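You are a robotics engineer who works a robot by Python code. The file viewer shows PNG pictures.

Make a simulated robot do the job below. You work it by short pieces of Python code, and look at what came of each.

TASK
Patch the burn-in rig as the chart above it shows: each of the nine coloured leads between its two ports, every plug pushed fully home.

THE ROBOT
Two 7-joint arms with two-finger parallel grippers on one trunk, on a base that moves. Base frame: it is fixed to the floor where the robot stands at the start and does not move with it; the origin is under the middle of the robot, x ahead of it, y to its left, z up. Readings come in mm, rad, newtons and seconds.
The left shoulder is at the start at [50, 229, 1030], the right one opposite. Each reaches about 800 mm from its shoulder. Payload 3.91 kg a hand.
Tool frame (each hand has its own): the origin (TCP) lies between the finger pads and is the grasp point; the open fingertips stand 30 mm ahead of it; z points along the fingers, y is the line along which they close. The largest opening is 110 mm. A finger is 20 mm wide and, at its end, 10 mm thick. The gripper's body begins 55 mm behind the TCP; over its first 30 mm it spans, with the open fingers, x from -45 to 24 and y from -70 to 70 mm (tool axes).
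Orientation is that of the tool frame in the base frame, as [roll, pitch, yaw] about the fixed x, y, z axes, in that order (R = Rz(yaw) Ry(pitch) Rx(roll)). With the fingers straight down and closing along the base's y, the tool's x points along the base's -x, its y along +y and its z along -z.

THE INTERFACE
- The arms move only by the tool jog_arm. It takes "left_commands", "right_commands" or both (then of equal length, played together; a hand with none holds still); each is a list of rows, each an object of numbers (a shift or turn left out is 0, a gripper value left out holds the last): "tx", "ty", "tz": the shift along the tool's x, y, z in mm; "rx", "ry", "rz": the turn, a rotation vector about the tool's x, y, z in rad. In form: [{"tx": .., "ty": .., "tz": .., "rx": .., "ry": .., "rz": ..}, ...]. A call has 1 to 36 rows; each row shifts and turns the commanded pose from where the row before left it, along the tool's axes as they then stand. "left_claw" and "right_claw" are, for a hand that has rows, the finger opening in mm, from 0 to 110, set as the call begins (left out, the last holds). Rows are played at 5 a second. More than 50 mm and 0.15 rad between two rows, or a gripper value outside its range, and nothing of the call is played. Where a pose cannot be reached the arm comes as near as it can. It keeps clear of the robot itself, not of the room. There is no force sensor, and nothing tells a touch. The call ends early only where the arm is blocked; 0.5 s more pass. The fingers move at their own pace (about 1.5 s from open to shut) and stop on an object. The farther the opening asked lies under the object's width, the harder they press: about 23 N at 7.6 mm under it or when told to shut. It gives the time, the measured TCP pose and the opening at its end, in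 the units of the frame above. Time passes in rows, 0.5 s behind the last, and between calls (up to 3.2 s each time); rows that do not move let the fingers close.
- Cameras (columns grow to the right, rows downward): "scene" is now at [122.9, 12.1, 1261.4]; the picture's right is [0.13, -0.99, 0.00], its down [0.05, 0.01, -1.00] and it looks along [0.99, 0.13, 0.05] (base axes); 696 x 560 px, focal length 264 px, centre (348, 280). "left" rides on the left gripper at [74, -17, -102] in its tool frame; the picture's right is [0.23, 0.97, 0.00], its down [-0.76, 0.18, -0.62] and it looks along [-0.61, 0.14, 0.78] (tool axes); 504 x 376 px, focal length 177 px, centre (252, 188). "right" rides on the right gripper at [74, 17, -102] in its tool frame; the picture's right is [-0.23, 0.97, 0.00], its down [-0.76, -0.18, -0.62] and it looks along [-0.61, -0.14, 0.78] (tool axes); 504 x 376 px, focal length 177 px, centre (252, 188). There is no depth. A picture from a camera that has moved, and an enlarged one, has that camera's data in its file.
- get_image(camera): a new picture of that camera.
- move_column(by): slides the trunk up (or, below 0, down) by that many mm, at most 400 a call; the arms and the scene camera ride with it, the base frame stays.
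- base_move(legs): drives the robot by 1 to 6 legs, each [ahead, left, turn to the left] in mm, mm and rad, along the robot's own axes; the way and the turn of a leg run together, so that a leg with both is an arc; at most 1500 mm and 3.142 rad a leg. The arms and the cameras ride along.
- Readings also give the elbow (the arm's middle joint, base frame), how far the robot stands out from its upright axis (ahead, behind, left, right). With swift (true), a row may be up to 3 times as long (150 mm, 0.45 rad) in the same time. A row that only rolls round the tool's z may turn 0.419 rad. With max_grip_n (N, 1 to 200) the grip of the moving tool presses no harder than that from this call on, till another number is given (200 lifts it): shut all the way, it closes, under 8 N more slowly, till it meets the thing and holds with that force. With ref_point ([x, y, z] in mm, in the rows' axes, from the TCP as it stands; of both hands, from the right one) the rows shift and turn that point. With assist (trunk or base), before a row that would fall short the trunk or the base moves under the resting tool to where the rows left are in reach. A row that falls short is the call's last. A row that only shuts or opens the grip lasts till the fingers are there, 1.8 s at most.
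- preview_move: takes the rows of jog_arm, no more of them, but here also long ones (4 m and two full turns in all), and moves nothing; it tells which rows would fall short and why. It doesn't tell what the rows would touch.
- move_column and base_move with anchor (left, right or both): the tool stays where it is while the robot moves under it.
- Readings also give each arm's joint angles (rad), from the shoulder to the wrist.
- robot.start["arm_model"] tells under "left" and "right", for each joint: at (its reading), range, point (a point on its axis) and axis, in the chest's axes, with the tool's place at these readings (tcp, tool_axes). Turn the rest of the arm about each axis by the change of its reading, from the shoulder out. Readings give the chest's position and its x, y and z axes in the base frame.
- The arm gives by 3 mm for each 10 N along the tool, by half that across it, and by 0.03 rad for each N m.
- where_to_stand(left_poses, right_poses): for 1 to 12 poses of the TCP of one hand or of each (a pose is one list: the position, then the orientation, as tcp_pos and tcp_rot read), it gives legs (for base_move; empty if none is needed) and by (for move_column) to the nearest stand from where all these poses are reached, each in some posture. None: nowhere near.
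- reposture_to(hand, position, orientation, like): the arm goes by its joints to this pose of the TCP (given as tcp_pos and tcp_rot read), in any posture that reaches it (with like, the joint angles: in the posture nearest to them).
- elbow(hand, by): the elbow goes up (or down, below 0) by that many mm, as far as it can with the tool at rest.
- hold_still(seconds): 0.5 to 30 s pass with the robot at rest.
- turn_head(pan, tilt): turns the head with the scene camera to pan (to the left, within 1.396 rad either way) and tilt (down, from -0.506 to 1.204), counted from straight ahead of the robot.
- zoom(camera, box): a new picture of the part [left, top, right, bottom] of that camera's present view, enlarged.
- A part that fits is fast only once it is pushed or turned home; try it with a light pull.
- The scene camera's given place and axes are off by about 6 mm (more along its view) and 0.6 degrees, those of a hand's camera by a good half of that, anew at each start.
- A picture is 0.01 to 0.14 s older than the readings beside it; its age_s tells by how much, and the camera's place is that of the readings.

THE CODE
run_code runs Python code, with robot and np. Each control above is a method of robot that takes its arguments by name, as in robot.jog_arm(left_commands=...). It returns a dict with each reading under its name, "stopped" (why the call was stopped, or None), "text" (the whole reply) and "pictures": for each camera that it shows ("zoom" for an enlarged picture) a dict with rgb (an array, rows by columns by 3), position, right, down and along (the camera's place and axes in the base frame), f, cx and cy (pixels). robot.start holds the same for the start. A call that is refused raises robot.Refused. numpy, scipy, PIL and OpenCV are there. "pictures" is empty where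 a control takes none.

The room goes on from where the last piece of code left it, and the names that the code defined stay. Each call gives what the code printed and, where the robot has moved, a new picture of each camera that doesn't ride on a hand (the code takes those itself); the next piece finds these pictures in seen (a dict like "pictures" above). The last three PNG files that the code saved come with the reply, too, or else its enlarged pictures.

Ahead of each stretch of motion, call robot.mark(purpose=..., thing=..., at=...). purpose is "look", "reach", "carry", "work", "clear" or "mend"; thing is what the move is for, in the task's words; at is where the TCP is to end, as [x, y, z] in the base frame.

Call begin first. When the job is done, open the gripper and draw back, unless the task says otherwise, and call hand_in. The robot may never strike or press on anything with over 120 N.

Request:
begin()

```text
The code runs in /workdir/runs/start0.
t: 0.0
left_tcp_pos: [403.8, 439.2, 1061.2]
left_tcp_rot: [-3.141, -0.001, -3.14]
left_width: 109.9
left_joint angles: [-0.253, 2.145, 0.454, 1.532, 2.126, -1.723, 0.209]
left_elbow: [109.6, 483.0, 1196.5]
right_tcp_pos: [416.9, 0.4, 1080.3]
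right_tcp_rot: [3.141, 0.0, 3.141]
right_width: 109.7
right_joint angles: [1.904, 0.155, -1.22, 1.388, -1.29, 2.011, -1.787]
right_elbow: [341.4, -260.6, 1138.8]
trunk travel left (down, up): [-250.0, 253.0]
robot x, y, heading: [0.7, -1.1, -0.0]
stands out: [462.0, 295.0, 551.0, 326.0]
chest position: [-1.1, 0.1, 1029.8]
chest axes: [[1.0, 0.0, 0.0], [0.0, 1.0, 0.0], [0.0, 0.0, 1.0]]
head pan, tilt: [0.129, -0.054]
at 0 s; pictures: scene
```

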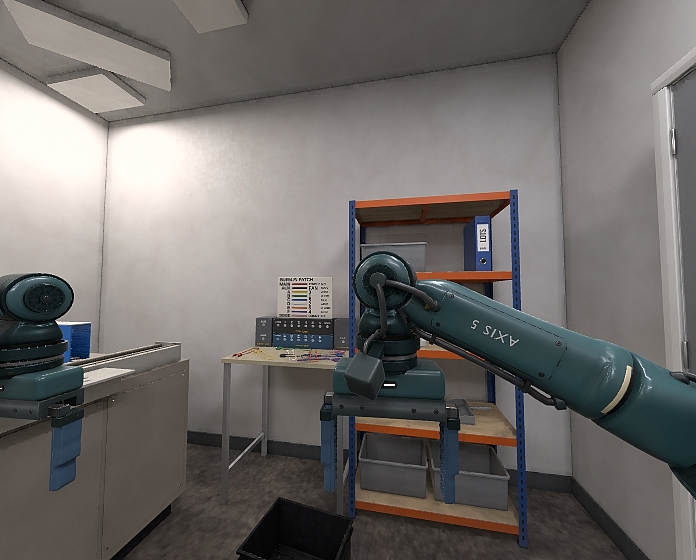

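```python
print(robot.start.keys())
for k,v in robot.start.items():
    if k not in('pictures','text'): print(k,v)
p=robot.start['pictures']['scene']
print({k:v for k,v in p.items() if k!='rgb'})
z=robot.zoom(camera='scene',box=[210,260,370,390])
z2=robot.zoom(camera='scene',box=[265,270,345,335])
z3=robot.zoom(camera='scene',box=[150,330,450,560])
```

```text
dict_keys(['stopped', 'text', 't', 'left_tcp_pos', 'left_tcp_rot', 'left_width', 'left_joint angles', 'left_elbow', 'right_tcp_pos', 'right_tcp_rot', 'right_width', 'right_joint angles', 'right_elbow', 'trunk travel left (down, up)', 'robot x, y, heading', 'stands out', 'chest position', 'chest axes', 'head pan, tilt', 'pictures', 'arm_model'])
stopped None
t 0.0
left_tcp_pos [403.8, 439.2, 1061.2]
left_tcp_rot [-3.141, -0.001, -3.14]
left_width 109.9
left_joint angles [-0.253, 2.145, 0.454, 1.532, 2.126, -1.723, 0.209]
left_elbow [109.6, 483.0, 1196.5]
right_tcp_pos [416.9, 0.4, 1080.3]
right_tcp_rot [3.141, 0.0, 3.141]
right_width 109.7
right_joint angles [1.904, 0.155, -1.22, 1.388, -1.29, 2.011, -1.787]
right_elbow [341.4, -260.6, 1138.8]
trunk travel left (down, up) [-250.0, 253.0]
robot x, y, heading [0.7, -1.1, -0.0]
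stands out [462.0, 295.0, 551.0, 326.0]
chest position [-1.1, 0.1, 1029.8]
chest axes [[1.0, 0.0, 0.0], [0.0, 1.0, 0.0], [0.0, 0.0, 1.0]]
head pan, tilt [0.129, -0.054]
arm_model {'left': {'at': [-0.25342, 2.14536, 0.45413, 1.5317, 2.12564, -1.72299, 0.20944], 'range': [[-1.15192, 2.96706], [-0.40143, 2.56563], [-2.56563, 2.56563], [0.03491, 2.51327], [-2.86234, 2.86234], [-2.00713, 2.00713], [-3.00197, 3.00197]], 'point': [[50.0, 164.6, 0.0], [50.0, 229.0, 0.0], [62.7, 307.1, 48.9], [111.5, 484.5, 165.7], [206.3, 481.7, 190.7], [403.5, 439.8, 221.6], [403.5, 439.8, 166.6]], 'axis': [[0.0, -1.0, 0.0], [0.968, 0.0, -0.2508], [-0.1363, -0.8394, -0.5261], [0.2356, 0.4884, -0.8403], [-0.9668, 0.2055, -0.1516], [-0.2079, -0.9781, 0.0002], [0.0001, 0.0002, 1.0]], 'slides': [False, False, False, False, False, False, False], 'tcp': [403.5, 439.7, 31.6], 'tool_axes': [[-1.0, 0.0, 0.0001], [0.0, 1.0, -0.0002], [-0.0001, -0.0002, -1.0]]}, 'right': {'at': [1.90485, 0.15533, -1.21981, 1.38666, -1.2905, 2.00992, -1.78722], 'range': [[-1.15192, 2.96706], [-0.40143, 2.56563], [-2.56563, 2.56563], [0.03491, 2.51327], [-2.86234, 2.86234], [-2.00713, 2.00713], [-3.00197, 3.00197]], 'point': [[50.0, -164.6, 0.0], [50.0, -229.0, 0.0], [136.8, -243.4, 30.1], [339.8, -258.4, 107.9], [376.8, -180.0, 153.7], [416.6, 0.3, 240.5], [416.6, 0.3, 185.5]], 'axis': [[0.0, -1.0, 0.0], [0.328, 0.0, -0.9447], [0.9333, -0.1548, 0.324], [-0.3582, -0.3396, 0.8697], [0.1949, 0.8837, 0.4254], [-0.9765, 0.2154, 0.0001], [0.0, 0.0002, -1.0]], 'slides': [False, False, False, False, False, False, False], 'tcp': [416.6, 0.3, 50.5], 'tool_axes': [[-1.0, 0.0007, 0.0], [0.0007, 1.0, 0.0002], [0.0, 0.0002, -1.0]]}}
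{'position': array([ 122.9,   12.1, 1261.4]), 'right': array([ 0.128 , -0.9918,  0.    ]), 'down': array([ 0.0539,  0.007 , -0.9985]), 'along': array([0.9903, 0.1278, 0.0543]), 'f': 264.0, 'cx': 348.0, 'cy': 280.0, 'age_s': 0.043}
at 0 s; pictures: 002_zoom.png, 003_zoom.png, 004_zoom.png
```

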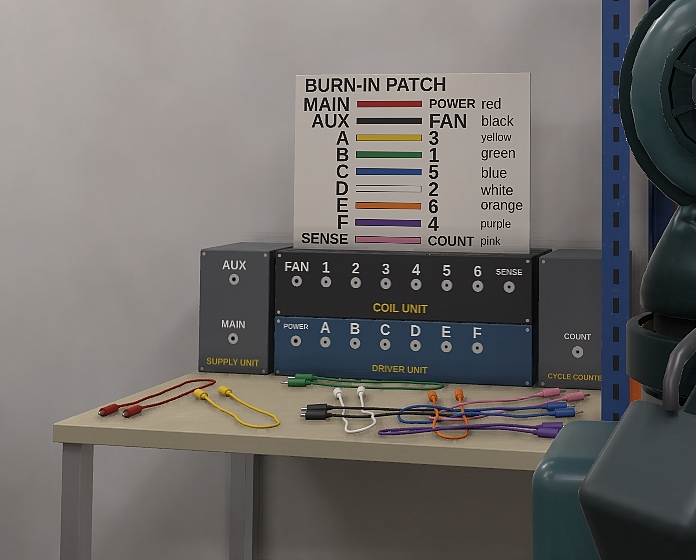

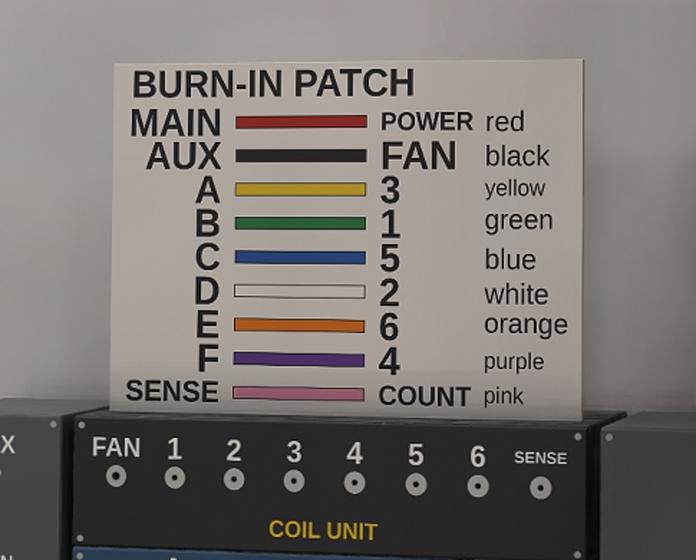

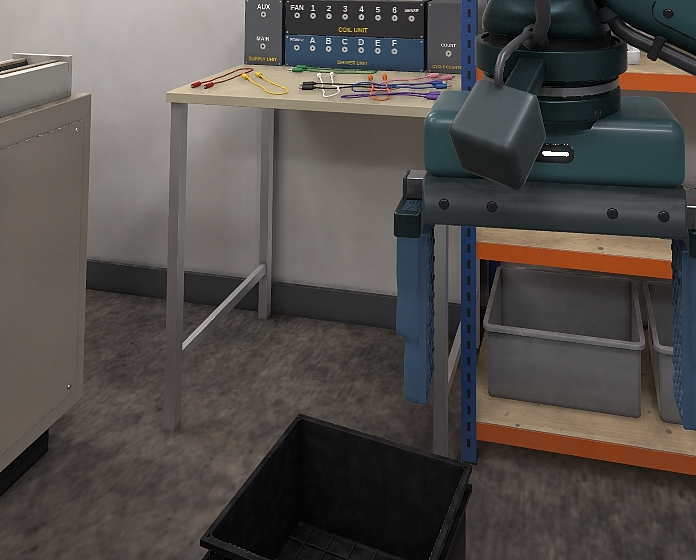

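```python
import numpy as np, cv2
from PIL import Image
np.set_printoptions(precision=1,suppress=True,linewidth=160)
def ray(p,u,v):
    d=np.array(p['along'])+np.array(p['right'])*(u-p['cx'])/p['f']+np.array(p['down'])*(v-p['cy'])/p['f']
    return np.array(p['position'],float),d/np.linalg.norm(d)
def onz(p,u,v,z):
    o,d=ray(p,u,v); return o+d*(z-o[2])/d[2]
def proj(p,X):
    X=np.array(X,float)-p['position']
    a=X@p['along']
    return np.stack([p['cx']+p['f']*(X@p['right'])/a,p['cy']+p['f']*(X@p['down'])/a],-1)
P0=p
Z3=z3['pictures']['zoom'];Z1=z['pictures']['zoom']
print({k:v for k,v in Z3.items() if k!='rgb'})
for n,uv in dict(FL=(173,430),BL=(265,318),shelfFL=(469,462),cab=(48,455)).items(): print(n,onz(Z3,*uv,0))
print(onz(P0,523,547,0),onz(P0,572,491,0),onz(P0,187,443,0))
robot.mark(purpose='look',thing='floor, bin and rig table',at=[417,0,1080])
r=robot.turn_head(pan=0.35,tilt=0.6)
print(r['text'])
```

```text
{'position': array([ 122.9,   12.1, 1261.4]), 'right': array([ 0.1, -1. ,  0. ]), 'down': array([ 0.1,  0. , -1. ]), 'along': array([1. , 0.1, 0.1]), 'f': 612.5, 'cx': 459.4, 'cy': -89.6, 'age_s': 0.043}
FL [1676.1  962.8    0. ]
BL [2160.3  936.7    0. ]
shelfFL [1676.8  189.1    0. ]
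cab [1564.  1223.1    0. ]
[1614.1 -677.7    0. ] [ 2059.7 -1188.9     0. ] [2244.4 1665.6    0. ]
t: 1.4
left_tcp_pos: [403.8, 439.2, 1061.2]
left_tcp_rot: [-3.141, -0.001, -3.14]
left_width: 109.9
left_joint angles: [-0.253, 2.145, 0.454, 1.532, 2.126, -1.723, 0.209]
left_elbow: [109.6, 483.0, 1196.5]
right_tcp_pos: [416.9, 0.4, 1080.3]
right_tcp_rot: [3.141, 0.0, 3.141]
right_width: 109.7
right_joint angles: [1.904, 0.155, -1.22, 1.388, -1.29, 2.011, -1.787]
right_elbow: [341.4, -260.6, 1138.8]
trunk travel left (down, up): [-250.0, 253.0]
robot x, y, heading: [0.7, -1.1, -0.0]
stands out: [462.0, 295.0, 551.0, 326.0]
chest position: [-1.1, 0.1, 1029.8]
chest axes: [[1.0, 0.0, 0.0], [0.0, 1.0, 0.0], [0.0, 0.0, 1.0]]
head pan, tilt: [0.351, 0.599]
at 1 s; pictures: scene
```

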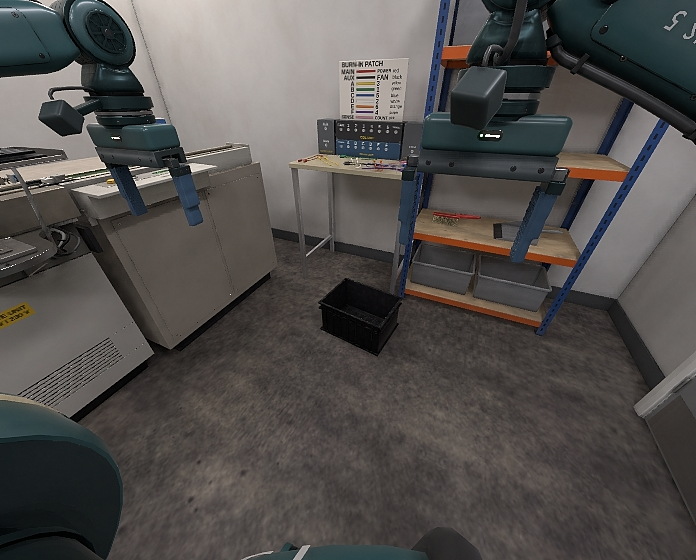

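```python
P1=seen['scene']
print({k:v for k,v in P1.items() if k!='rgb'})
Z4=robot.zoom(camera='scene',box=[250,220,430,365])['pictures']['zoom']
Z5=robot.zoom(camera='scene',box=[280,100,420,213])['pictures']['zoom']
```

```text
{'position': array([ 116.9,   32. , 1197.9]), 'right': array([ 0.3, -0.9,  0. ]), 'down': array([-0.5, -0.2, -0.8]), 'along': array([ 0.8,  0.3, -0.6]), 'f': 264.0, 'cx': 348.0, 'cy': 280.0, 'age_s': 0.018}
at 1 s; pictures: 007_zoom.png, 008_zoom.png
```

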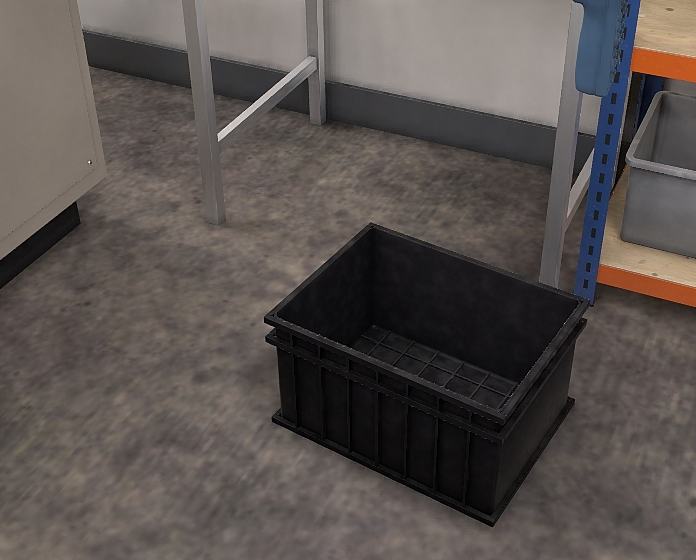

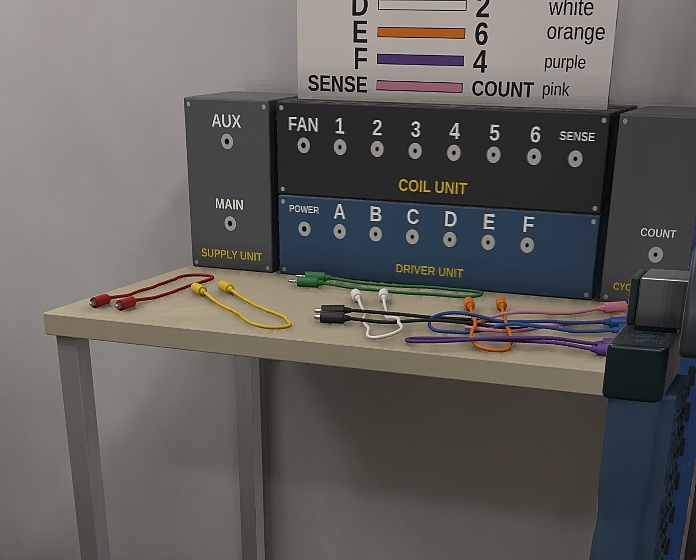

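```python
for n,uv in dict(FL=(215,224),BL=(318,124),shelfFL=(588,307),cab=(80,223),cab2=(0,289),crateL=(272,421),crateN=(493,526),crateR=(575,401)).items(): print(n,onz(Z4,*uv,0))
for h in (180,200,220,240):
    print(h,[onz(Z4,*uv,h) for uv in [(264,320),(504,421),(589,301),(372,223)]])
for n,uv in dict(a=(168,349),b=(153,353),c=(75,418),d=(537,334),e=(609,309),f=(636,411)).items(): print(n,onz(P1,*uv,0))
def tri(obs):
    A=np.zeros((3,3));b=np.zeros(3)
    for p,u,v in obs:
        o,d=ray(p,u,v);M=np.eye(3)-np.outer(d,d);A+=M;b+=M@o
    X=np.linalg.solve(A,b)
    return X,[np.round(proj(p,X)-np.array([u,v]),1) for p,u,v in obs]
o,d=ray(Z5,44,313)
for x in (1640,1660,1680): print(o+d*(x-o[0])/d[0])
for n,uv in dict(FLc=(44,313),sup=(193,268),supR=(272,272),drvR=(599,299),edge=(603,372)).items(): print(n,onz(Z5,*uv,850))
```

```text
FL [1675.3  969.3    0. ]
BL [2158.4  937.8    0. ]
shelfFL [1665.6  178.9    0. ]
cab [1580.9 1238.9    0. ]
cab2 [1332.3 1253.3    0. ]
crateL [1189.4  610.4    0. ]
crateN [1105.3  215.1    0. ]
crateR [1406.3  152.9    0. ]
180 [array([1225.4,  629.3,  180. ]), array([1139.1,  219.9,  180. ]), array([1448.9,  158.2,  180. ]), array([1540.7,  565.3,  180. ])]
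200 [array([1203.7,  617.6,  200. ]), array([1119. ,  216.2,  200. ]), array([1422.7,  155.7,  200. ]), array([1512.7,  554.9,  200. ])]
220 [array([1181.9,  605.9,  220. ]), array([1098.9,  212.6,  220. ]), array([1396.5,  153.2,  220. ]), array([1484.7,  544.4,  220. ])]
240 [array([1160.1,  594.1,  240. ]), array([1078.9,  208.9,  240. ]), array([1370.4,  150.7,  240. ]), array([1456.8,  533.9,  240. ])]
a [ 737.5 1374.5    0. ]
b [ 686.1 1429.6    0. ]
c [ 290.9 1420.7    0. ]
d [1610.8 -668.8    0. ]
e [ 2052.6 -1188.2     0. ]
f [1209.4 -998.2    0. ]
[1640.   979.1  875.1]
[1660.   991.5  870.9]
[1680.  1004.   866.6]
FLc [1758.4 1052.7  850. ]
sup [2151.5 1017.9  850. ]
supR [2160.3  887.4  850. ]
drvR [2113.7  370.5  850. ]
edge [1679.8  283.9  850. ]
at 1 s; pictures: none, as the robot has not moved
```

```python
def save(p,n,s=1):
    im=Image.fromarray(p['rgb'])
    if s!=1: im=im.resize((int(im.width*s),int(im.height*s)),Image.LANCZOS)
    im.save(n)
L=robot.get_image(camera='left')['pictures']['left'];R=robot.get_image(camera='right')['pictures']['right']
save(L,'l.png',1.5);save(R,'r.png',1.5)
from scipy.spatial.transform import Rotation as Rot
def ori(pitch,yaw,roll=0):
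    # pitch: 0 = fingers straight down, pi/2 = fingers ahead
    R0=np.diag([-1.,1,-1])
    return Rot.from_euler('z',yaw).as_matrix()@Rot.from_euler('y',-pitch).as_matrix()@R0@Rot.from_euler('z',roll).as_matrix()
def pose(p,Rm): return [float(x) for x in p]+[float(x) for x in Rot.from_matrix(Rm).as_euler('xyz')]
print(ori(0.8,0))
for name,lp,rp in [('L all',[pose([1990,900,1050],ori(.9,-.06)),pose([1960,290,950],ori(.9,-.06))],None),
                   ('R all',None,[pose([1990,900,1050],ori(.9,-.06)),pose([1960,290,950],ori(.9,-.06))]),
                   ('both',[pose([1990,900,1050],ori(.9,-.06))],[pose([1960,290,950],ori(.9,-.06))]),
                   ('R count',None,[pose([1960,290,950],ori(.9,-.06))]),
                   ('L count',[pose([1960,290,950],ori(.9,-.06))],None),
                   ('L aux',[pose([1990,900,1050],ori(.9,-.06))],None)]:
    kw={}
    if lp: kw['left_poses']=lp
    if rp: kw['right_poses']=rp
    try: print(name,robot.where_to_stand(**kw)['text'])
    except Exception as e: print(name,e)
```

```text
[[-0.7  0.   0.7]
 [ 0.   1.   0. ]
 [-0.7  0.  -0.7]]
L all legs: None
by: None
R all legs: None
by: None
both legs: None
by: None
R count legs: [[1200.0, -150.0, 0.0], [0.0, 0.0, 1.571]]
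by: 0.0
L count legs: [[1200.0, -150.0, 0.0], [0.0, 0.0, -0.524]]
by: 0.0
L aux legs: None
by: None
at 1 s; pictures: scene, l.png, r.png
```

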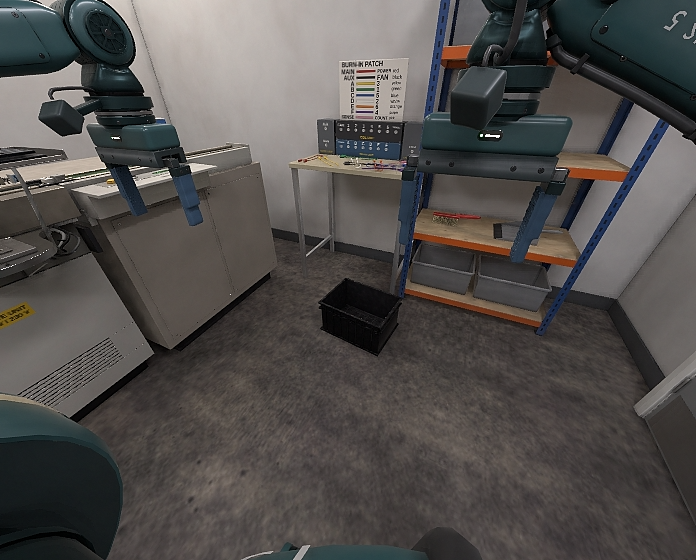

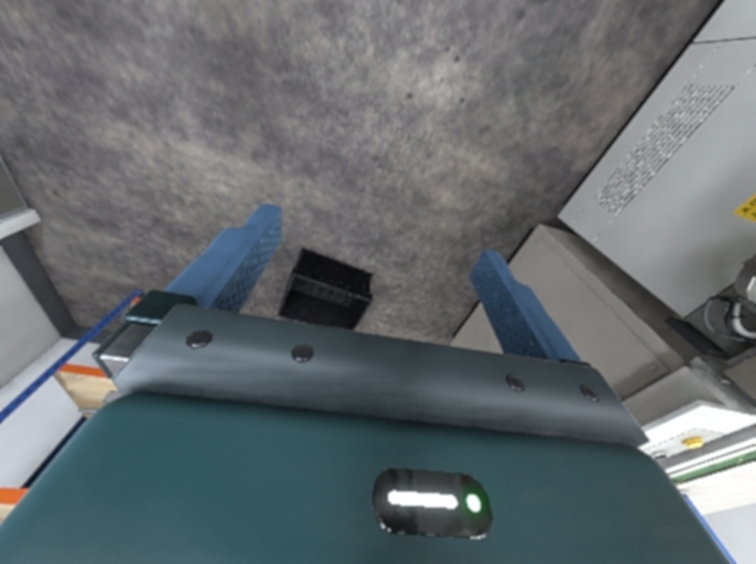

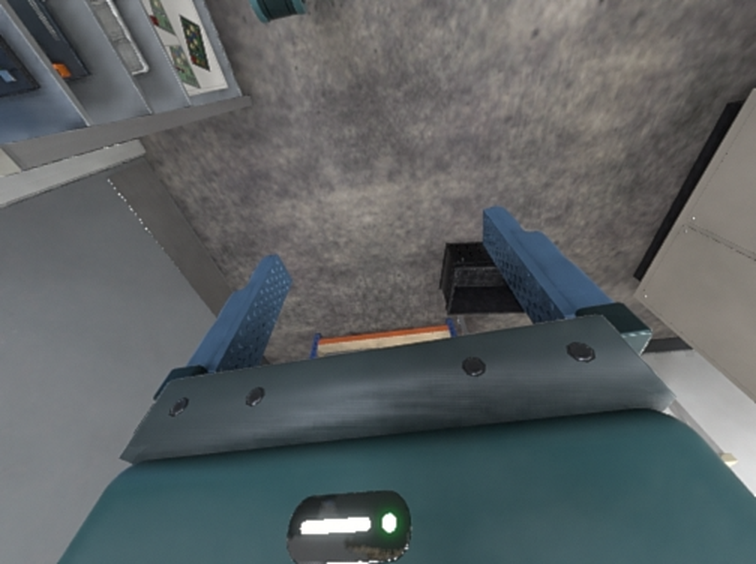

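```python
for uv in [(168,0),(172,14),(203,9),(202,0)]:
    print(uv,[onz(R,*uv,h) for h in (0,70,140)])
Zw=robot.zoom(camera='right',box=[130,0,250,90])['pictures']['zoom']
Zc=robot.zoom(camera='scene',box=[60,130,340,370])['pictures']['zoom']
print(robot.where_to_stand.__doc__)
```

```text
(168, 0) [array([  89.2, -319.7,    0. ]), array([ 104.2, -299.7,   70. ]), array([ 119.3, -279.7,  140. ])]
(172, 14) [array([ 135.6, -325.2,    0. ]), array([ 147.9, -304.8,   70. ]), array([ 160.2, -284.5,  140. ])]
(203, 9) [array([ 154. , -174.1,    0. ]), array([ 165.2, -162.7,   70. ]), array([ 176.4, -151.3,  140. ])]
(202, 0) [array([ 125.4, -166.9,    0. ]), array([ 138.3, -155.9,   70. ]), array([ 151.2, -145. ,  140. ])]
None
at 1 s; pictures: 018_zoom.png, 019_zoom.png
```

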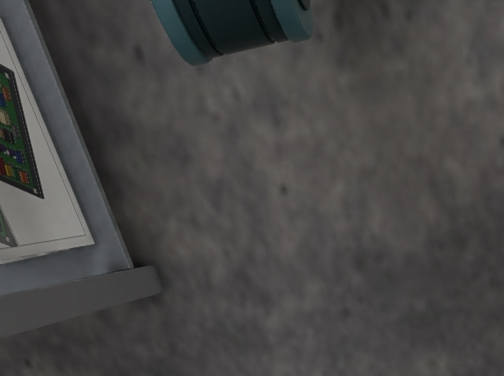

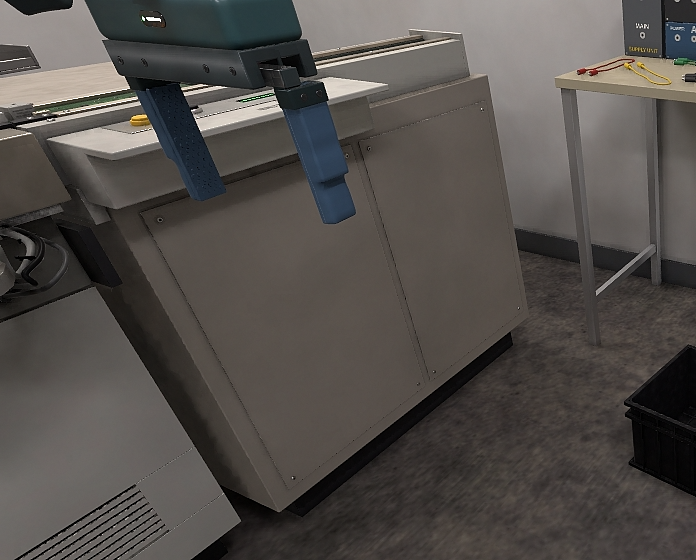

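```python
for n,uv in dict(k0=(301,516),k1=(513,344)).items(): print(n,onz(Zc,*uv,0))
for h in (60,80,100): print(h,onz(Zc,279,512,h),onz(Zc,528,318,h))
for h in (800,850,900): print(h,onz(Zc,487,75,h),onz(Zc,110,160,h),onz(Zc,388,85,h))
robot.mark(purpose='look',thing='own base and the gap beside the crate',at=[417,0,1080])
r=robot.turn_head(pan=0.0,tilt=1.2)
```

```text
k0 [ 749.2 1296.3    0. ]
k1 [1585.2 1240.6    0. ]
60 [ 708.8 1291.9   60. ] [1672.2 1224.8   60. ]
80 [ 698.4 1269.8   80. ] [1644.9 1203.8   80. ]
100 [ 688.  1247.6  100. ] [1617.6 1182.9  100. ]
800 [1952.1 1431.6  800. ] [ 909.1 1621.4  800. ] [1711.8 1624.2  800. ]
850 [1721.5 1255.7  850. ] [ 809.6 1421.7  850. ] [1511.4 1424.1  850. ]
900 [1490.9 1079.9  900. ] [ 710. 1222.  900.] [1311. 1224.  900.]
at 3 s; pictures: scene
```

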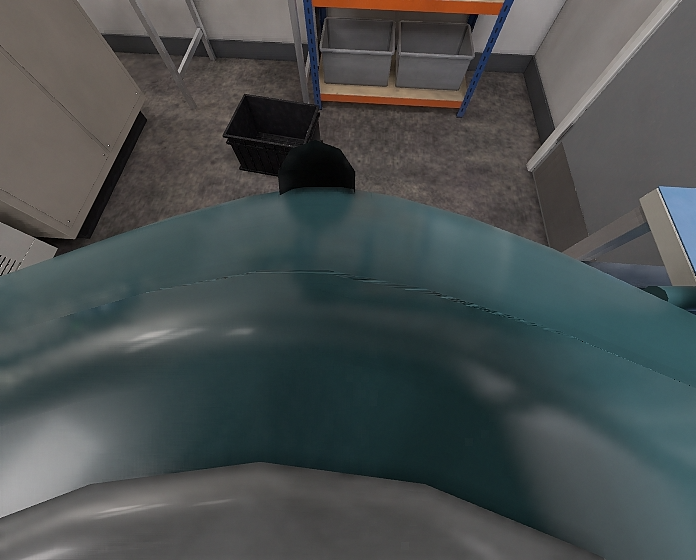

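```python
P2=seen['scene']
robot.mark(purpose='look',thing='machines beside the way to the rig',at=[417,0,1080])
r=robot.turn_head(pan=0.75,tilt=0.3)
P3=robot.get_image(camera='scene')['pictures']['scene']
Zd=robot.zoom(camera='scene',box=[100,100,450,380])['pictures']['zoom']
```

```text
at 4 s; pictures: scene, 024_zoom.png
```

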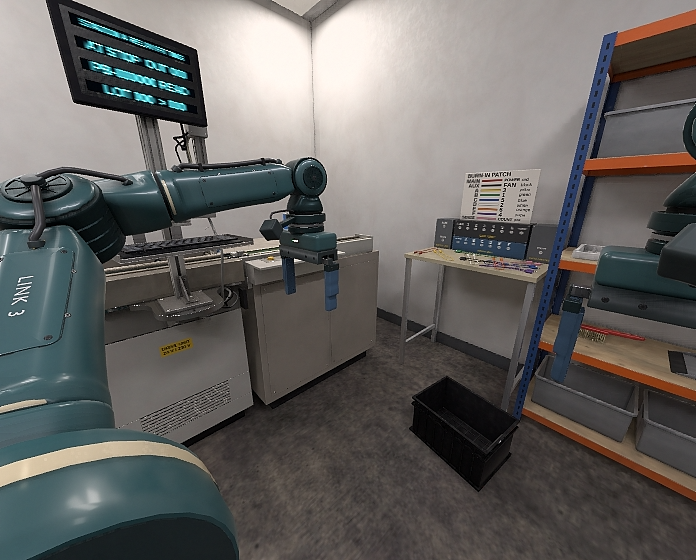

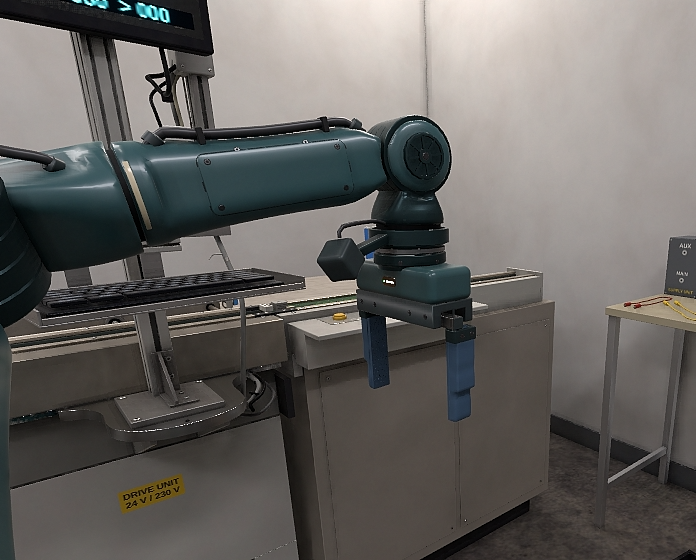

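```python
def ony(p,u,v,y):
    o,d=ray(p,u,v); return o+d*(y-o[1])/d[1]
for n,(pp,uv) in dict(kbR=(Zd,(305,278)),kbL=(Zd,(40,322)),post=(Zd,(160,400)),monR=(P3,(207,126)),monL=(P3,(76,103)),panelL=(Zd,(320,338)),panelR=(Zd,(487,305)),cabtop=(Zd,(554,302)),rail=(Zd,(542,273))).items():
    print(n,[ony(pp,*uv,y) for y in (900,1050,1200,1350)])
for n,uv in dict(FL=(403,361),crateL=(409,428),crateN=(477,491),crateR=(509,452),k1=(366,355),k0=(272,410),m=(252,408)).items(): print(n,onz(P3,*uv,0))
```

```text
kbR [array([ 531.3,  900. , 1097. ]), array([ 608.7, 1050. , 1073.7]), array([ 686.1, 1200. , 1050.3]), array([ 763.5, 1350. , 1026.9])]
kbL [array([ 182.1,  900. , 1080.9]), array([ 196.5, 1050. , 1054.6]), array([ 211. , 1200. , 1028.3]), array([ 225.5, 1350. , 1002. ])]
post [array([290.1, 900. , 947.4]), array([ 324.1, 1050. ,  897. ]), array([ 358. , 1200. ,  846.7]), array([ 392. , 1350. ,  796.3])]
monR [array([ 432.2,  900. , 1414.6]), array([ 491.7, 1050. , 1448.5]), array([ 551.3, 1200. , 1482.3]), array([ 610.8, 1350. , 1516.1])]
monL [array([ 177.8,  900. , 1413.2]), array([ 191.5, 1050. , 1446.8]), array([ 205.2, 1200. , 1480.4]), array([ 218.9, 1350. , 1514. ])]
panelL [array([547.4, 900. , 989.9]), array([ 627.7, 1050. ,  947.2]), array([ 708. , 1200. ,  904.5]), array([ 788.3, 1350. ,  861.8])]
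panelR [array([973.1, 900. , 986.7]), array([1130.1, 1050. ,  943.5]), array([1287.1, 1200. ,  900.2]), array([1444.1, 1350. ,  857. ])]
cabtop [array([1234.3,  900. ,  956.9]), array([1438.3, 1050. ,  908.2]), array([1642.4, 1200. ,  859.6]), array([1846.4, 1350. ,  811. ])]
rail [array([1178.2,  900. , 1040.3]), array([1372.2, 1050. , 1006.7]), array([1566.1, 1200. ,  973.1]), array([1760.1, 1350. ,  939.5])]
FL [1715.4  979.     0. ]
crateL [1186.6  613.1    0. ]
crateN [1096.8  221.7    0. ]
crateR [1403.   166.8    0. ]
k1 [1581.  1245.6    0. ]
k0 [ 735.6 1289.2    0. ]
m [ 660.7 1392.9    0. ]
at 4 s; pictures: none, as the robot has not moved
```

```python
robot.mark(purpose='reach',thing='burn-in rig (stand beside the crate)',at=[1176,833,1230])
r=robot.move_column(by=150)
r=robot.base_move(legs=[[732,884,-0.065]])
print(r['text'])
r=robot.turn_head(pan=-0.1,tilt=0.65)
```

```text
t: 14.8
left_tcp_pos: [1195.8, 1276.6, 1211.5]
left_tcp_rot: [3.141, 0.001, 3.078]
left_width: 109.9
left_joint angles: [-0.253, 2.147, 0.454, 1.531, 2.128, -1.724, 0.208]
left_elbow: [909.4, 1336.4, 1345.9]
right_tcp_pos: [1181.1, 837.3, 1230.3]
right_tcp_rot: [3.141, -0.001, 3.077]
right_width: 109.7
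right_joint angles: [1.906, 0.154, -1.218, 1.386, -1.292, 2.012, -1.787]
right_elbow: [1087.8, 579.6, 1285.0]
trunk travel left (down, up): [-399.0, 104.0]
robot x, y, heading: [763.4, 866.4, -0.061]
stands out: [462.0, 295.0, 552.0, 325.0]
chest position: [766.6, 862.3, 1179.3]
chest axes: [[0.9981, -0.062, -0.0004], [0.062, 0.9981, -0.0005], [0.0004, 0.0004, 1.0]]
head pan, tilt: [0.75, 0.3]
at 16 s; pictures: scene
```

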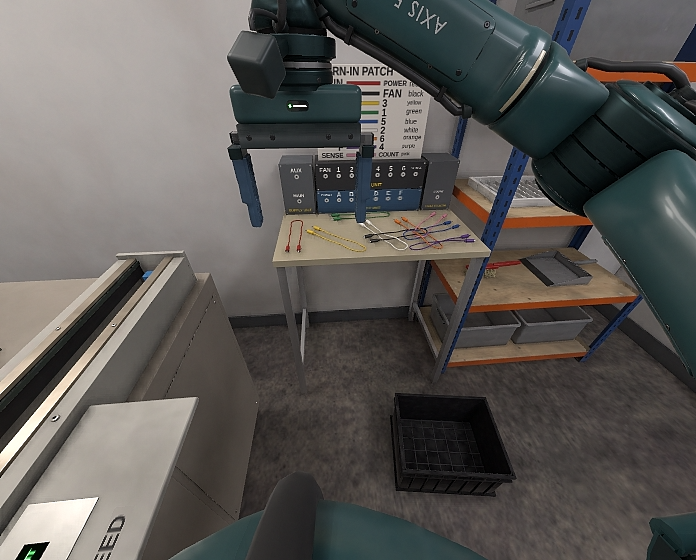

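```python
P4=seen['scene']
Za=robot.zoom(camera='scene',box=[265,140,505,333])['pictures']['zoom']
Zb=robot.zoom(camera='scene',box=[220,320,520,560])['pictures']['zoom']
Ze=robot.zoom(camera='scene',box=[355,190,480,290])['pictures']['zoom']
for name,lp,rp in [('L all',[pose([1990,900,1050],ori(.6,-.06)),pose([1960,290,950],ori(.6,-.06))],None),
                   ('R all',None,[pose([1990,900,1050],ori(.6,-.06)),pose([1960,290,950],ori(.6,-.06))]),
                   ('both',[pose([1990,900,1050],ori(.6,-.06))],[pose([1960,290,950],ori(.6,-.06))]),
                   ('R count',None,[pose([1960,290,950],ori(.6,-.06))]),
                   ('R mid',None,[pose([1975,600,950],ori(.6,-.06))]),
                   ('L mid',[pose([1975,600,950],ori(.6,-.06))],None),
                   ('L count',[pose([1960,290,950],ori(.6,-.06))],None),
                   ('L aux',[pose([1990,900,1050],ori(.6,-.06))],None)]:
    kw={}
    if lp: kw['left_poses']=lp
    if rp: kw['right_poses']=rp
    try: print(name,robot.where_to_stand(**kw)['text'])
    except Exception as e: print(name,e)
```

```text
L all legs: None
by: None
R all legs: None
by: None
both legs: None
by: None
R count legs: None
by: None
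R mid legs: None
by: None
L mid legs: None
by: None
L count legs: [[600.0, -1050.0, 0.0], [0.0, 0.0, -0.524]]
by: 0.0
L aux legs: None
by: None
at 16 s; pictures: scene, 030_zoom.png, 031_zoom.png, 032_zoom.png
```

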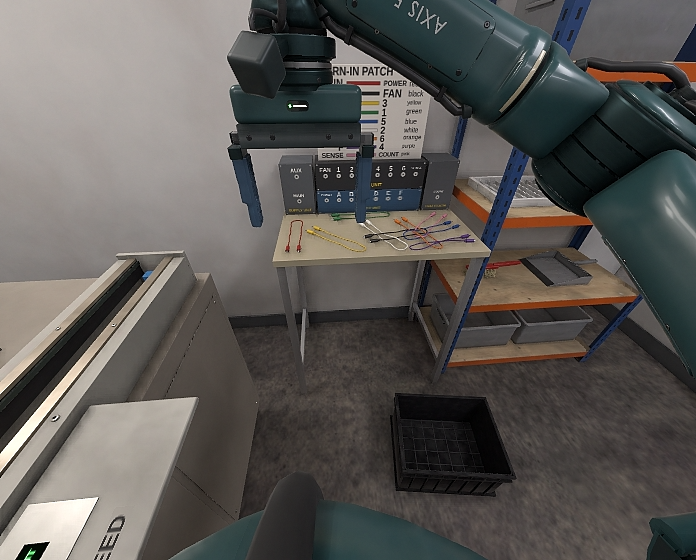

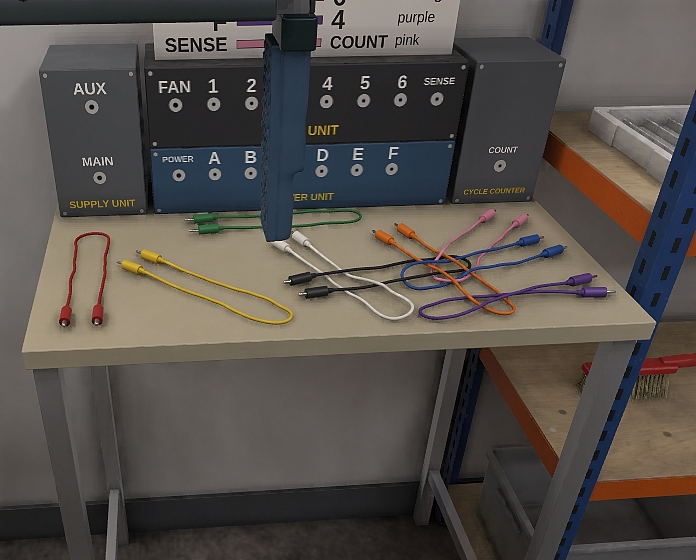

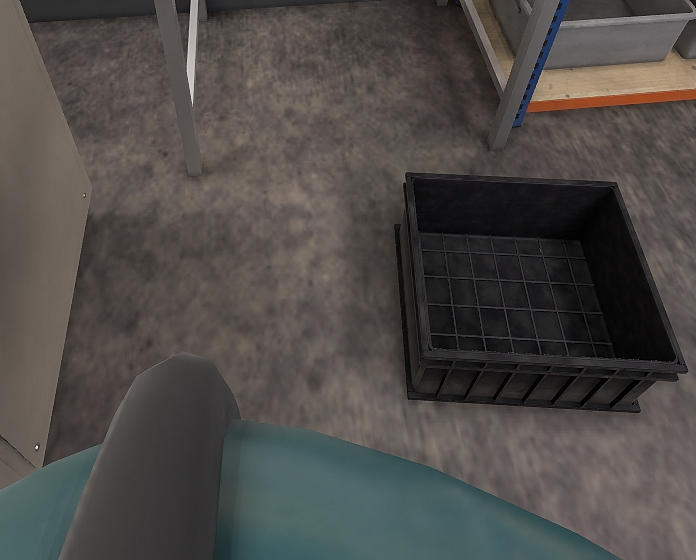

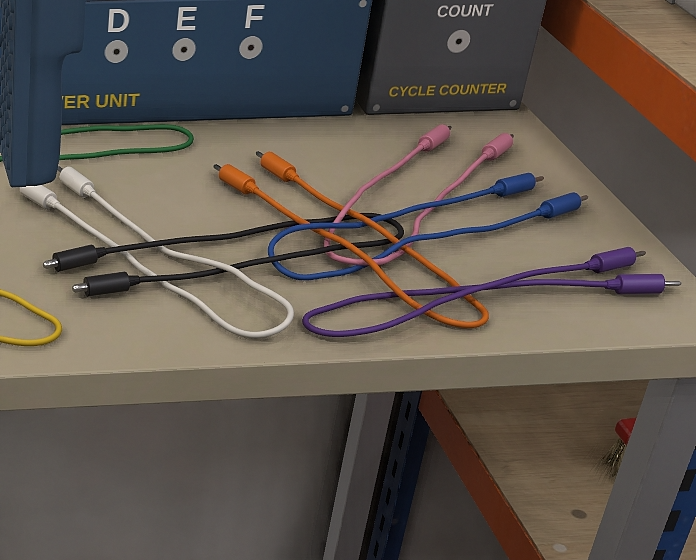

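```python
TH=-0.065
def uvw(X):
    X=np.array(X,float);c,s=np.cos(TH),np.sin(TH)
    return np.array([X[0]*c+X[1]*s,-X[0]*s+X[1]*c,*X[2:]])
def xyz(U):
    U=np.array(U,float);c,s=np.cos(TH),np.sin(TH)
    return np.array([U[0]*c-U[1]*s,U[0]*s+U[1]*c,*U[2:]])
for n,uv in dict(FL=(195,176),FR=(497,150),crNL=(408,399),crNR=(640,411),crFL=(395,225)).items(): print(n,onz(Zb,*uv,0),uvw(onz(Zb,*uv,0)))
for n,uv in dict(cab1=(91,188),cab2=(42,468)).items(): print(n,uvw(onz(Zb,*uv,80)))
for n,uv in dict(a=(406,173),b=(616,183),c=(687,367),d=(421,352)).items(): print(n,uvw(onz(Zb,*uv,220)))
print('panel',uvw(onz(P4,198,398,900)),uvw(onz(P4,150,520,900)))
for n,a,b,c in [('AUX',(234,279),(227,141),(92,106)),('MAIN',(233,338),(230,223),(100,178)),('SENSE',(509,287),(575,158),(437,99)),('COUNT',(577,352),(656,254),(500,166)),('A',(325,342),(339,231),(215,174)),('F',(477,348),(527,245),(392,169)),('corner',(52,425),(44,313),(22,353))]:
    X,e=tri([(Z1,*a),(Z5,*b),(Za,*c)]);print(n,X,uvw(X),e)
print(uvw([763.4,866.4]))
print(uvw(onz(Za,655,322,870)),uvw(onz(Za,22,353,870)),uvw(onz(Za,61,216,870)),uvw(onz(Za,532,204,870)))
```

```text
FL [1664.8  956.5    0. ] [1599.2 1062.6    0. ]
FR [1615.  242.    0.] [1595.9  346.4    0. ]
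crNL [1186.7  597.2    0. ] [1145.4  673.     0. ]
crNR [1105.5  202.7    0. ] [1090.   274.1    0. ]
crFL [1483.3  533.2    0. ] [1445.5  628.4    0. ]
cab1 [1547.3 1272.8   80. ]
cab2 [1096.2 1271.9   80. ]
a [1439.8  629.8  220. ]
b [1381.5  235.5  220. ]
c [1091.1  276.4  220. ]
d [1149.2  676.2  220. ]
panel [1093.2 1137.9  900. ] [ 932.7 1141.5  900. ]
AUX [1972.   871.5 1039.5] [1911.2  997.8 1039.5] [array([0.8, 0.1]), array([-1.5,  0.8]), array([ 0.3, -0.9])]
MAIN [1971.3  871.6  940.3] [1910.5  997.8  940.3] [array([0.6, 0.3]), array([-1.3,  0.7]), array([ 0.4, -1. ])]
SENSE [1946.7  391.5 1035.5] [1917.1  517.1 1035.5] [array([0.6, 0.7]), array([-1.6,  1.2]), array([ 0.7, -1.8])]
COUNT [1940.5  278.5  935. ] [1918.3  403.9  935. ] [array([1. , 0.8]), array([-2.1,  0.7]), array([ 0.7, -1.4])]
A [1964.   707.   938.6] [1913.9  833.1  938.6] [array([0.5, 0.1]), array([-1.1,  0.7]), array([ 0.3, -0.7])]
F [1949.7  444.4  936.3] [1916.7  570.1  936.3] [array([0.8, 0.6]), array([-1.6,  0.5]), array([ 0.5, -1. ])]
corner [1620.5  969.6  877.8] [1554.1 1072.8  877.8] [array([ 1.8, -1.1]), array([-1.8,  1.1]), array([0.1, 0.2])]
[705.5 914.2]
[1562.5  334.4  870. ] [1566.6 1075.8  870. ] [1943.5 1066.2  870. ] [1919.6  339.2  870. ]
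at 16 s; pictures: none, as the robot has not moved
```

```python
X,e=tri([(Zd,487,305),(Zc,388,85),(P4,198,398)]);print(uvw(X),e)
L2=robot.get_image(camera='left')['pictures']['left'];R2=robot.get_image(camera='right')['pictures']['right']
save(L2,'l.png',1.5);save(R2,'r.png',1.5)
Zw2=robot.zoom(camera='right',box=[130,0,250,90])['pictures']['zoom'];save(Zw2,'w.png')
```

```text
[1062.5 1117.2  944.3] [array([ 1.8, -0.3]), array([0.1, 0.1]), array([-3. ,  2.7])]
at 16 s; pictures: l.png, r.png, w.png
```

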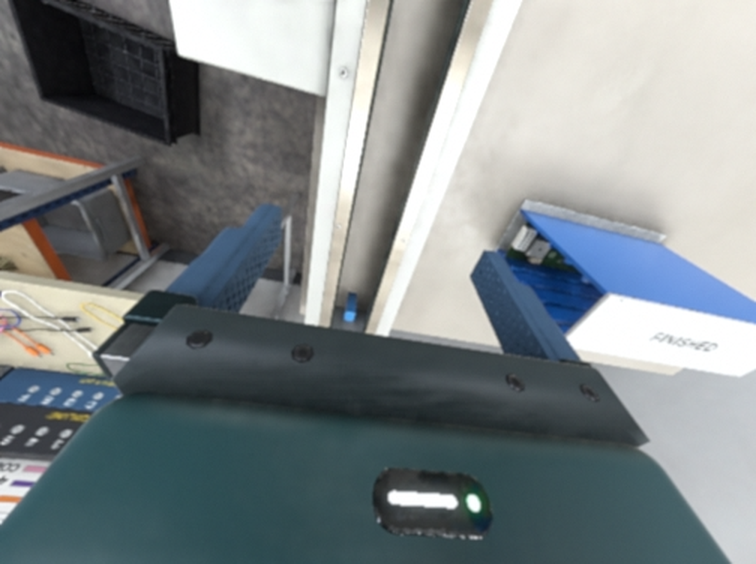

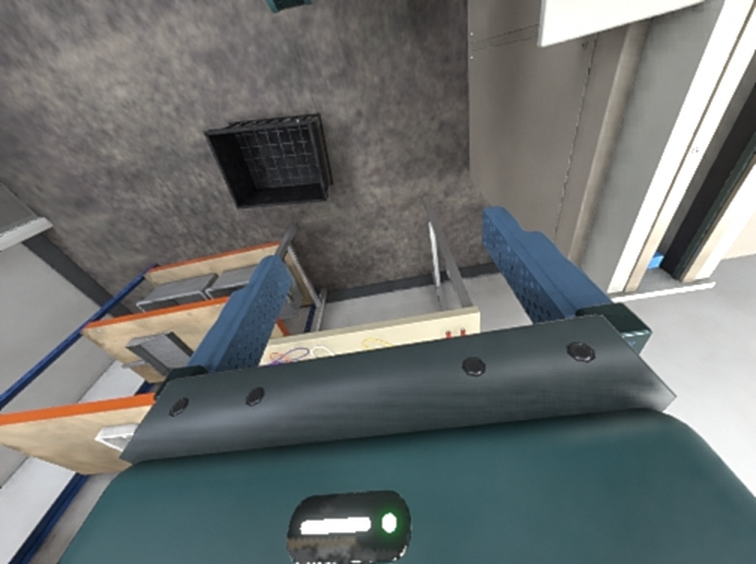

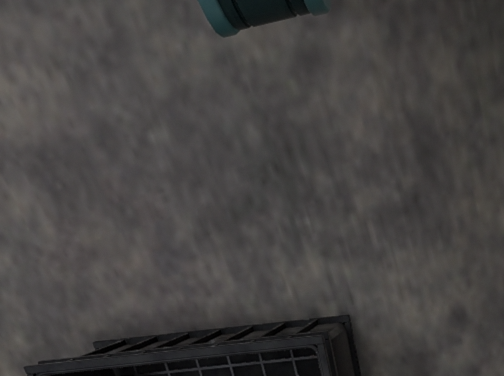

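```python
def inrobot(p,x,y,h):
    Rz=Rot.from_euler('z',-h).as_matrix();q=dict(p)
    q['position']=Rz@(np.array(p['position'])-np.array([x,y,0]))
    for k in('right','down','along'): q[k]=Rz@np.array(p[k])
    return q
a=inrobot(Zw,-1.1,0.1,0);b=inrobot(Zw2,766.6,862.3,-0.062)
print(tri([(a,192,66),(b,224,37)]),tri([(a,311,38),(b,328,12)]))
for h in (60,100,140): print(h,onz(a,192,66,h),onz(b,224,37,h),onz(a,311,38,h),onz(b,328,12,h))
Zt=robot.zoom(camera='right',box=[130,0,400,200])['pictures']['zoom']
```

```text
(array([ 217.2, -168.7,  533.9]), [array([-23.9, -37.8]), array([18.1, 30.5])]) (array([ 301.3,  -18.3, 1010.1]), [array([ -95.6, -121.2]), array([45.7, 60.3])])
60 [ 156.4 -294.6   60. ] [ 114.1 -288.3   60. ] [ 166.1 -159.6   60. ] [ 123. -157.   60.]
100 [ 163.1 -283.5  100. ] [ 121.2 -278.7  100. ] [ 172.5 -153.3  100. ] [ 129.9 -151.5  100. ]
140 [ 169.8 -272.3  140. ] [ 128.3 -269.1  140. ] [ 178.8 -147.   140. ] [ 136.7 -146.1  140. ]
at 16 s; pictures: 045_zoom.png
```

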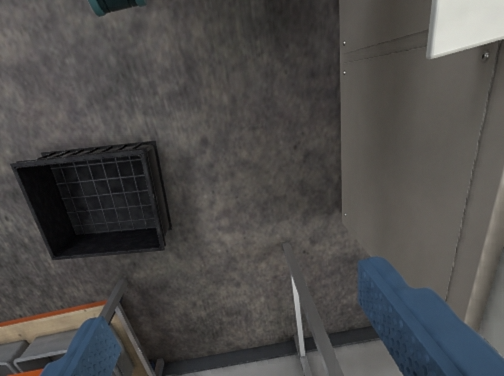

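```python
robot.mark(purpose='look',thing='own base against the gap beside the crate',at=[1181,837,1230])
r=robot.jog_arm(right_commands=[{'rz':0.4}]*4)
R3=robot.get_image(camera='right')['pictures']['right'];save(R3,'r.png',2)
print(r['text'])
```

```text
t: 17.6
left_tcp_pos: [1195.2, 1274.5, 1211.3]
left_tcp_rot: [-3.141, 0.0, 3.082]
left_width: 109.9
left_joint angles: [-0.253, 2.147, 0.454, 1.529, 2.128, -1.724, 0.208]
left_elbow: [909.4, 1336.4, 1345.9]
right_tcp_pos: [1180.7, 836.2, 1229.5]
right_tcp_rot: [-3.139, -0.002, 1.474]
right_width: 109.7
right_joint angles: [2.236, 0.195, -1.688, 1.386, -0.93, 1.707, -0.339]
right_elbow: [1041.3, 575.0, 1367.8]
right joints allow a turn about the tool's z of: [3.84, -2.793]
trunk travel left (down, up): [-399.0, 104.0]
robot x, y, heading: [763.3, 866.3, -0.061]
stands out: [487.0, 295.0, 551.0, 331.0]
chest position: [766.2, 861.8, 1178.8]
chest axes: [[0.9981, -0.0619, 0.0], [0.0619, 0.9981, 0.0], [0.0001, 0.0, 1.0]]
head pan, tilt: [-0.099, 0.651]
at 18 s; pictures: scene, r.png
```

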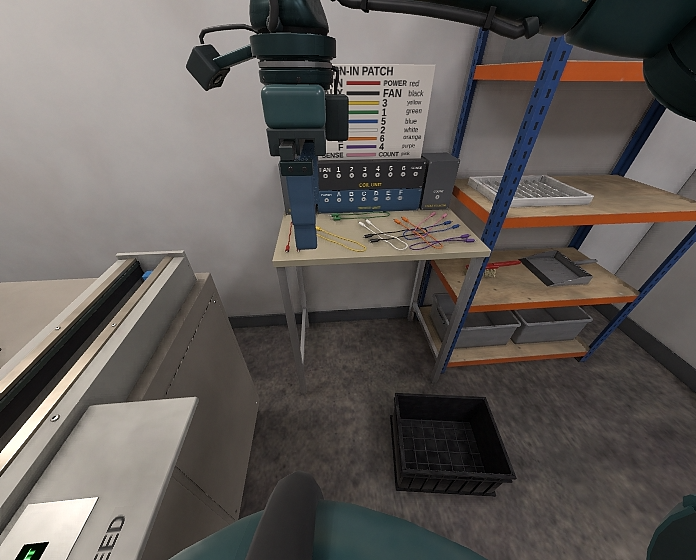

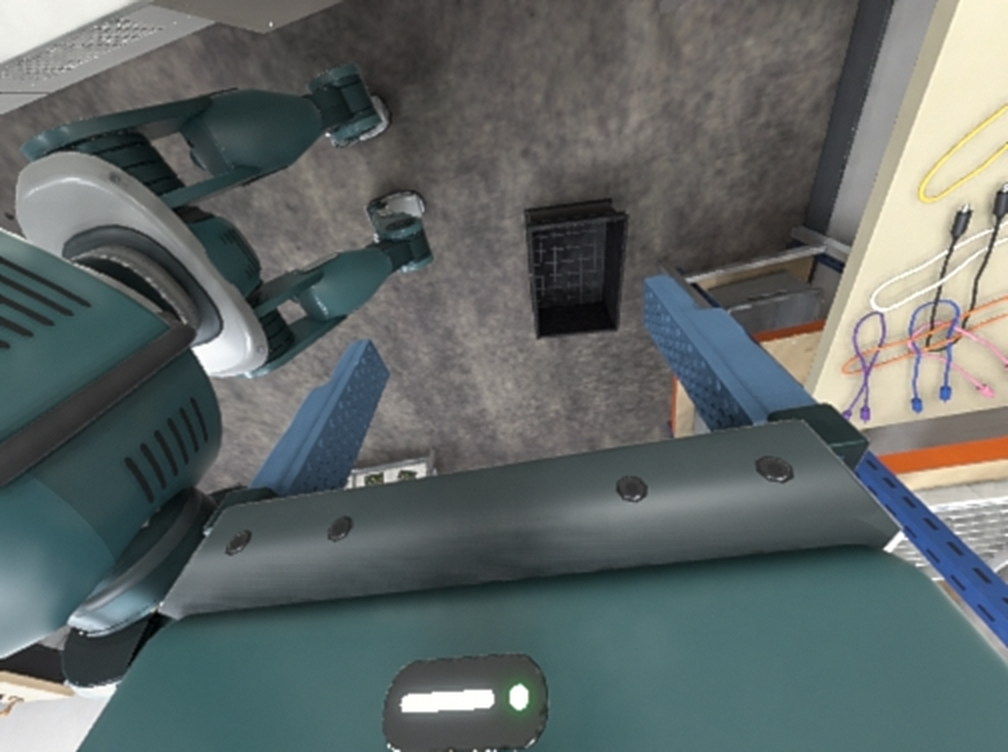

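```python
Zf=robot.zoom(camera='right',box=[0,10,240,189])['pictures']['zoom']
q=inrobot(R3,766.2,861.8,-0.062)
for n,uv in dict(Lout=(350,65),Lin=(345,147),Ltoe=(390,118),Rin=(400,190),Rin2=(368,205),Rtoe=(425,205),Rout=(420,268)).items():
    print(n,[onz(q,uv[0]/2,uv[1]/2,h) for h in (0,100,200)])
for n,uv in dict(hipL=(45,160),hipL2=(25,150),hipR=(245,378)).items():
    print(n,[onz(q,uv[0]/2,uv[1]/2,h) for h in (700,800,900,1000)])
print([onz(q,526/2,210/2,220),onz(q,555/2,203/2,0),onz(q,610/2,200/2,0)])
```

```text
Lout [array([ 28. , 248.4,   0. ]), array([ 58.5, 235.3, 100. ]), array([ 89.1, 222.1, 200. ])]
Lin [array([-89.3,  77. ,   0. ]), array([-50. ,  76.7, 100. ]), array([-10.7,  76.4, 200. ])]
Ltoe [array([ 82.5, 108.1,   0. ]), array([109. , 105.5, 100. ]), array([135.4, 102.9, 200. ])]
Rin [array([ 25.9, -81.3,   0. ]), array([ 56.6, -69.7, 100. ]), array([ 87.3, -58.1, 200. ])]
Rin2 [array([-102.1,  -95.7,    0. ]), array([-61.8, -83.1, 100. ]), array([-21.5, -70.4, 200. ])]
Rtoe [array([  89.3, -147. ,    0. ]), array([ 115.3, -130.4,  100. ]), array([ 141.2, -113.9,  200. ])]
Rout [array([ -17.9, -351.3,    0. ]), array([  16.1, -319.5,  100. ]), array([  50.1, -287.6,  200. ])]
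hipL [array([-269.4,  179.5,  700. ]), array([-158.1,  162.7,  800. ]), array([-46.7, 145.9, 900. ]), array([  64.6,  129.1, 1000. ])]
hipL2 [array([-285.1,  197.2,  700. ]), array([-171.3,  177.7,  800. ]), array([-57.5, 158.1, 900. ]), array([  56.3,  138.5, 1000. ])]
hipR [array([-272.8, -265.6,  700. ]), array([-160.9, -212. ,  800. ]), array([ -49.1, -158.5,  900. ]), array([  62.8, -104.9, 1000. ])]
[array([ 426.4, -199.5,  220. ]), array([ 526.6, -257.3,    0. ]), array([ 711.1, -296.9,    0. ])]
at 18 s; pictures: 049_zoom.png
```

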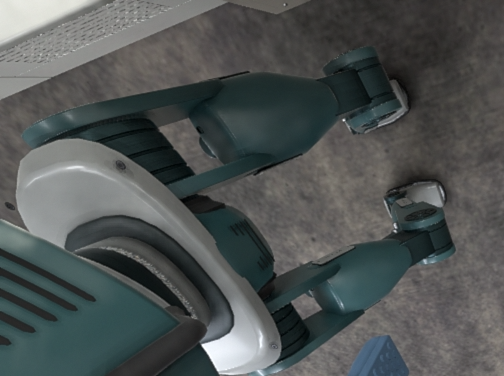

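```python
X,e=tri([(R2,540/1.5,46/1.5),(L2,176/1.5,55/1.5),(P4,198,398)]);print('panel',uvw(X),e)
Zg=robot.zoom(camera='right',box=[240,85,340,175])['pictures']['zoom']
Zh=robot.zoom(camera='right',box=[0,40,100,115])['pictures']['zoom']
```

```text
panel [1072.3 1115.4  933.3] [array([2.9, 0.9]), array([-0.5, -2. ]), array([2.8, 0.3])]
at 18 s; pictures: 050_zoom.png, 051_zoom.png
```

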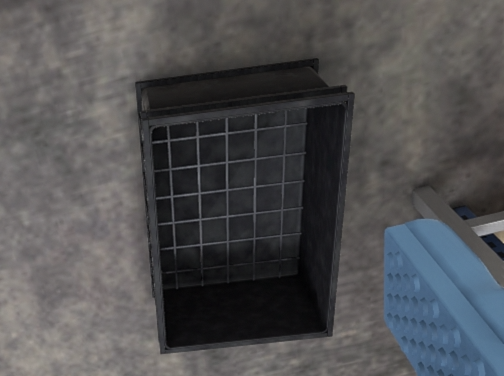

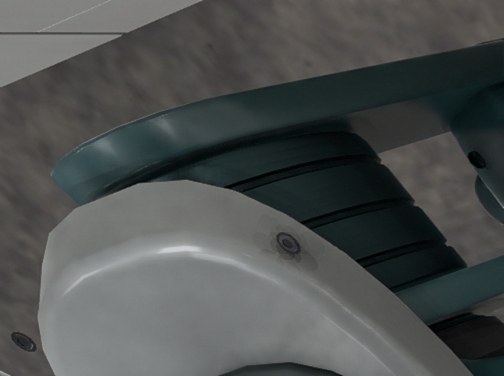

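```python
print(uvw(onz(Zg,141,121,220)),uvw(onz(Zg,135,82,0)),uvw(onz(Zg,319,59,0)))
robot.mark(purpose='reach',thing='burn-in rig (stand beside the crate)',at=[1480,808,1230])
t0=r['t']
r=robot.base_move(legs=[[310,-8,-0.003]])
print(r['text'],r['t']-t0,uvw(r['chest position']))
R4=robot.get_image(camera='right')['pictures']['right'];save(R4,'r.png',2)
```

```text
[1127.1  661.8  220. ] [1127.8  661.8    0. ] [1428.   618.8    0. ]
t: 25.8
left_tcp_pos: [1441.6, 1252.2, 1211.6]
left_tcp_rot: [3.141, 0.001, 3.078]
left_width: 109.9
left_joint angles: [-0.253, 2.147, 0.454, 1.529, 2.128, -1.724, 0.208]
left_elbow: [1153.2, 1317.5, 1345.2]
right_tcp_pos: [1428.7, 813.8, 1231.4]
right_tcp_rot: [-3.14, -0.001, 1.479]
right_width: 109.7
right_joint angles: [2.234, 0.192, -1.686, 1.384, -0.932, 1.709, -0.344]
right_elbow: [1288.2, 551.3, 1365.7]
trunk travel left (down, up): [-399.0, 104.0]
robot x, y, heading: [1011.2, 839.1, -0.06]
stands out: [487.0, 295.0, 551.0, 331.0]
chest position: [1011.8, 839.7, 1178.8]
chest axes: [[0.998, -0.0637, 0.0001], [0.0637, 0.998, 0.0], [-0.0001, 0.0, 1.0]]
head pan, tilt: [-0.099, 0.651]
stopped in leg 1: the robot was blocked; the commanded pose is now the measured one 8.2 [ 955.1  903.6 1178.8]
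at 26 s; pictures: scene, r.png
```

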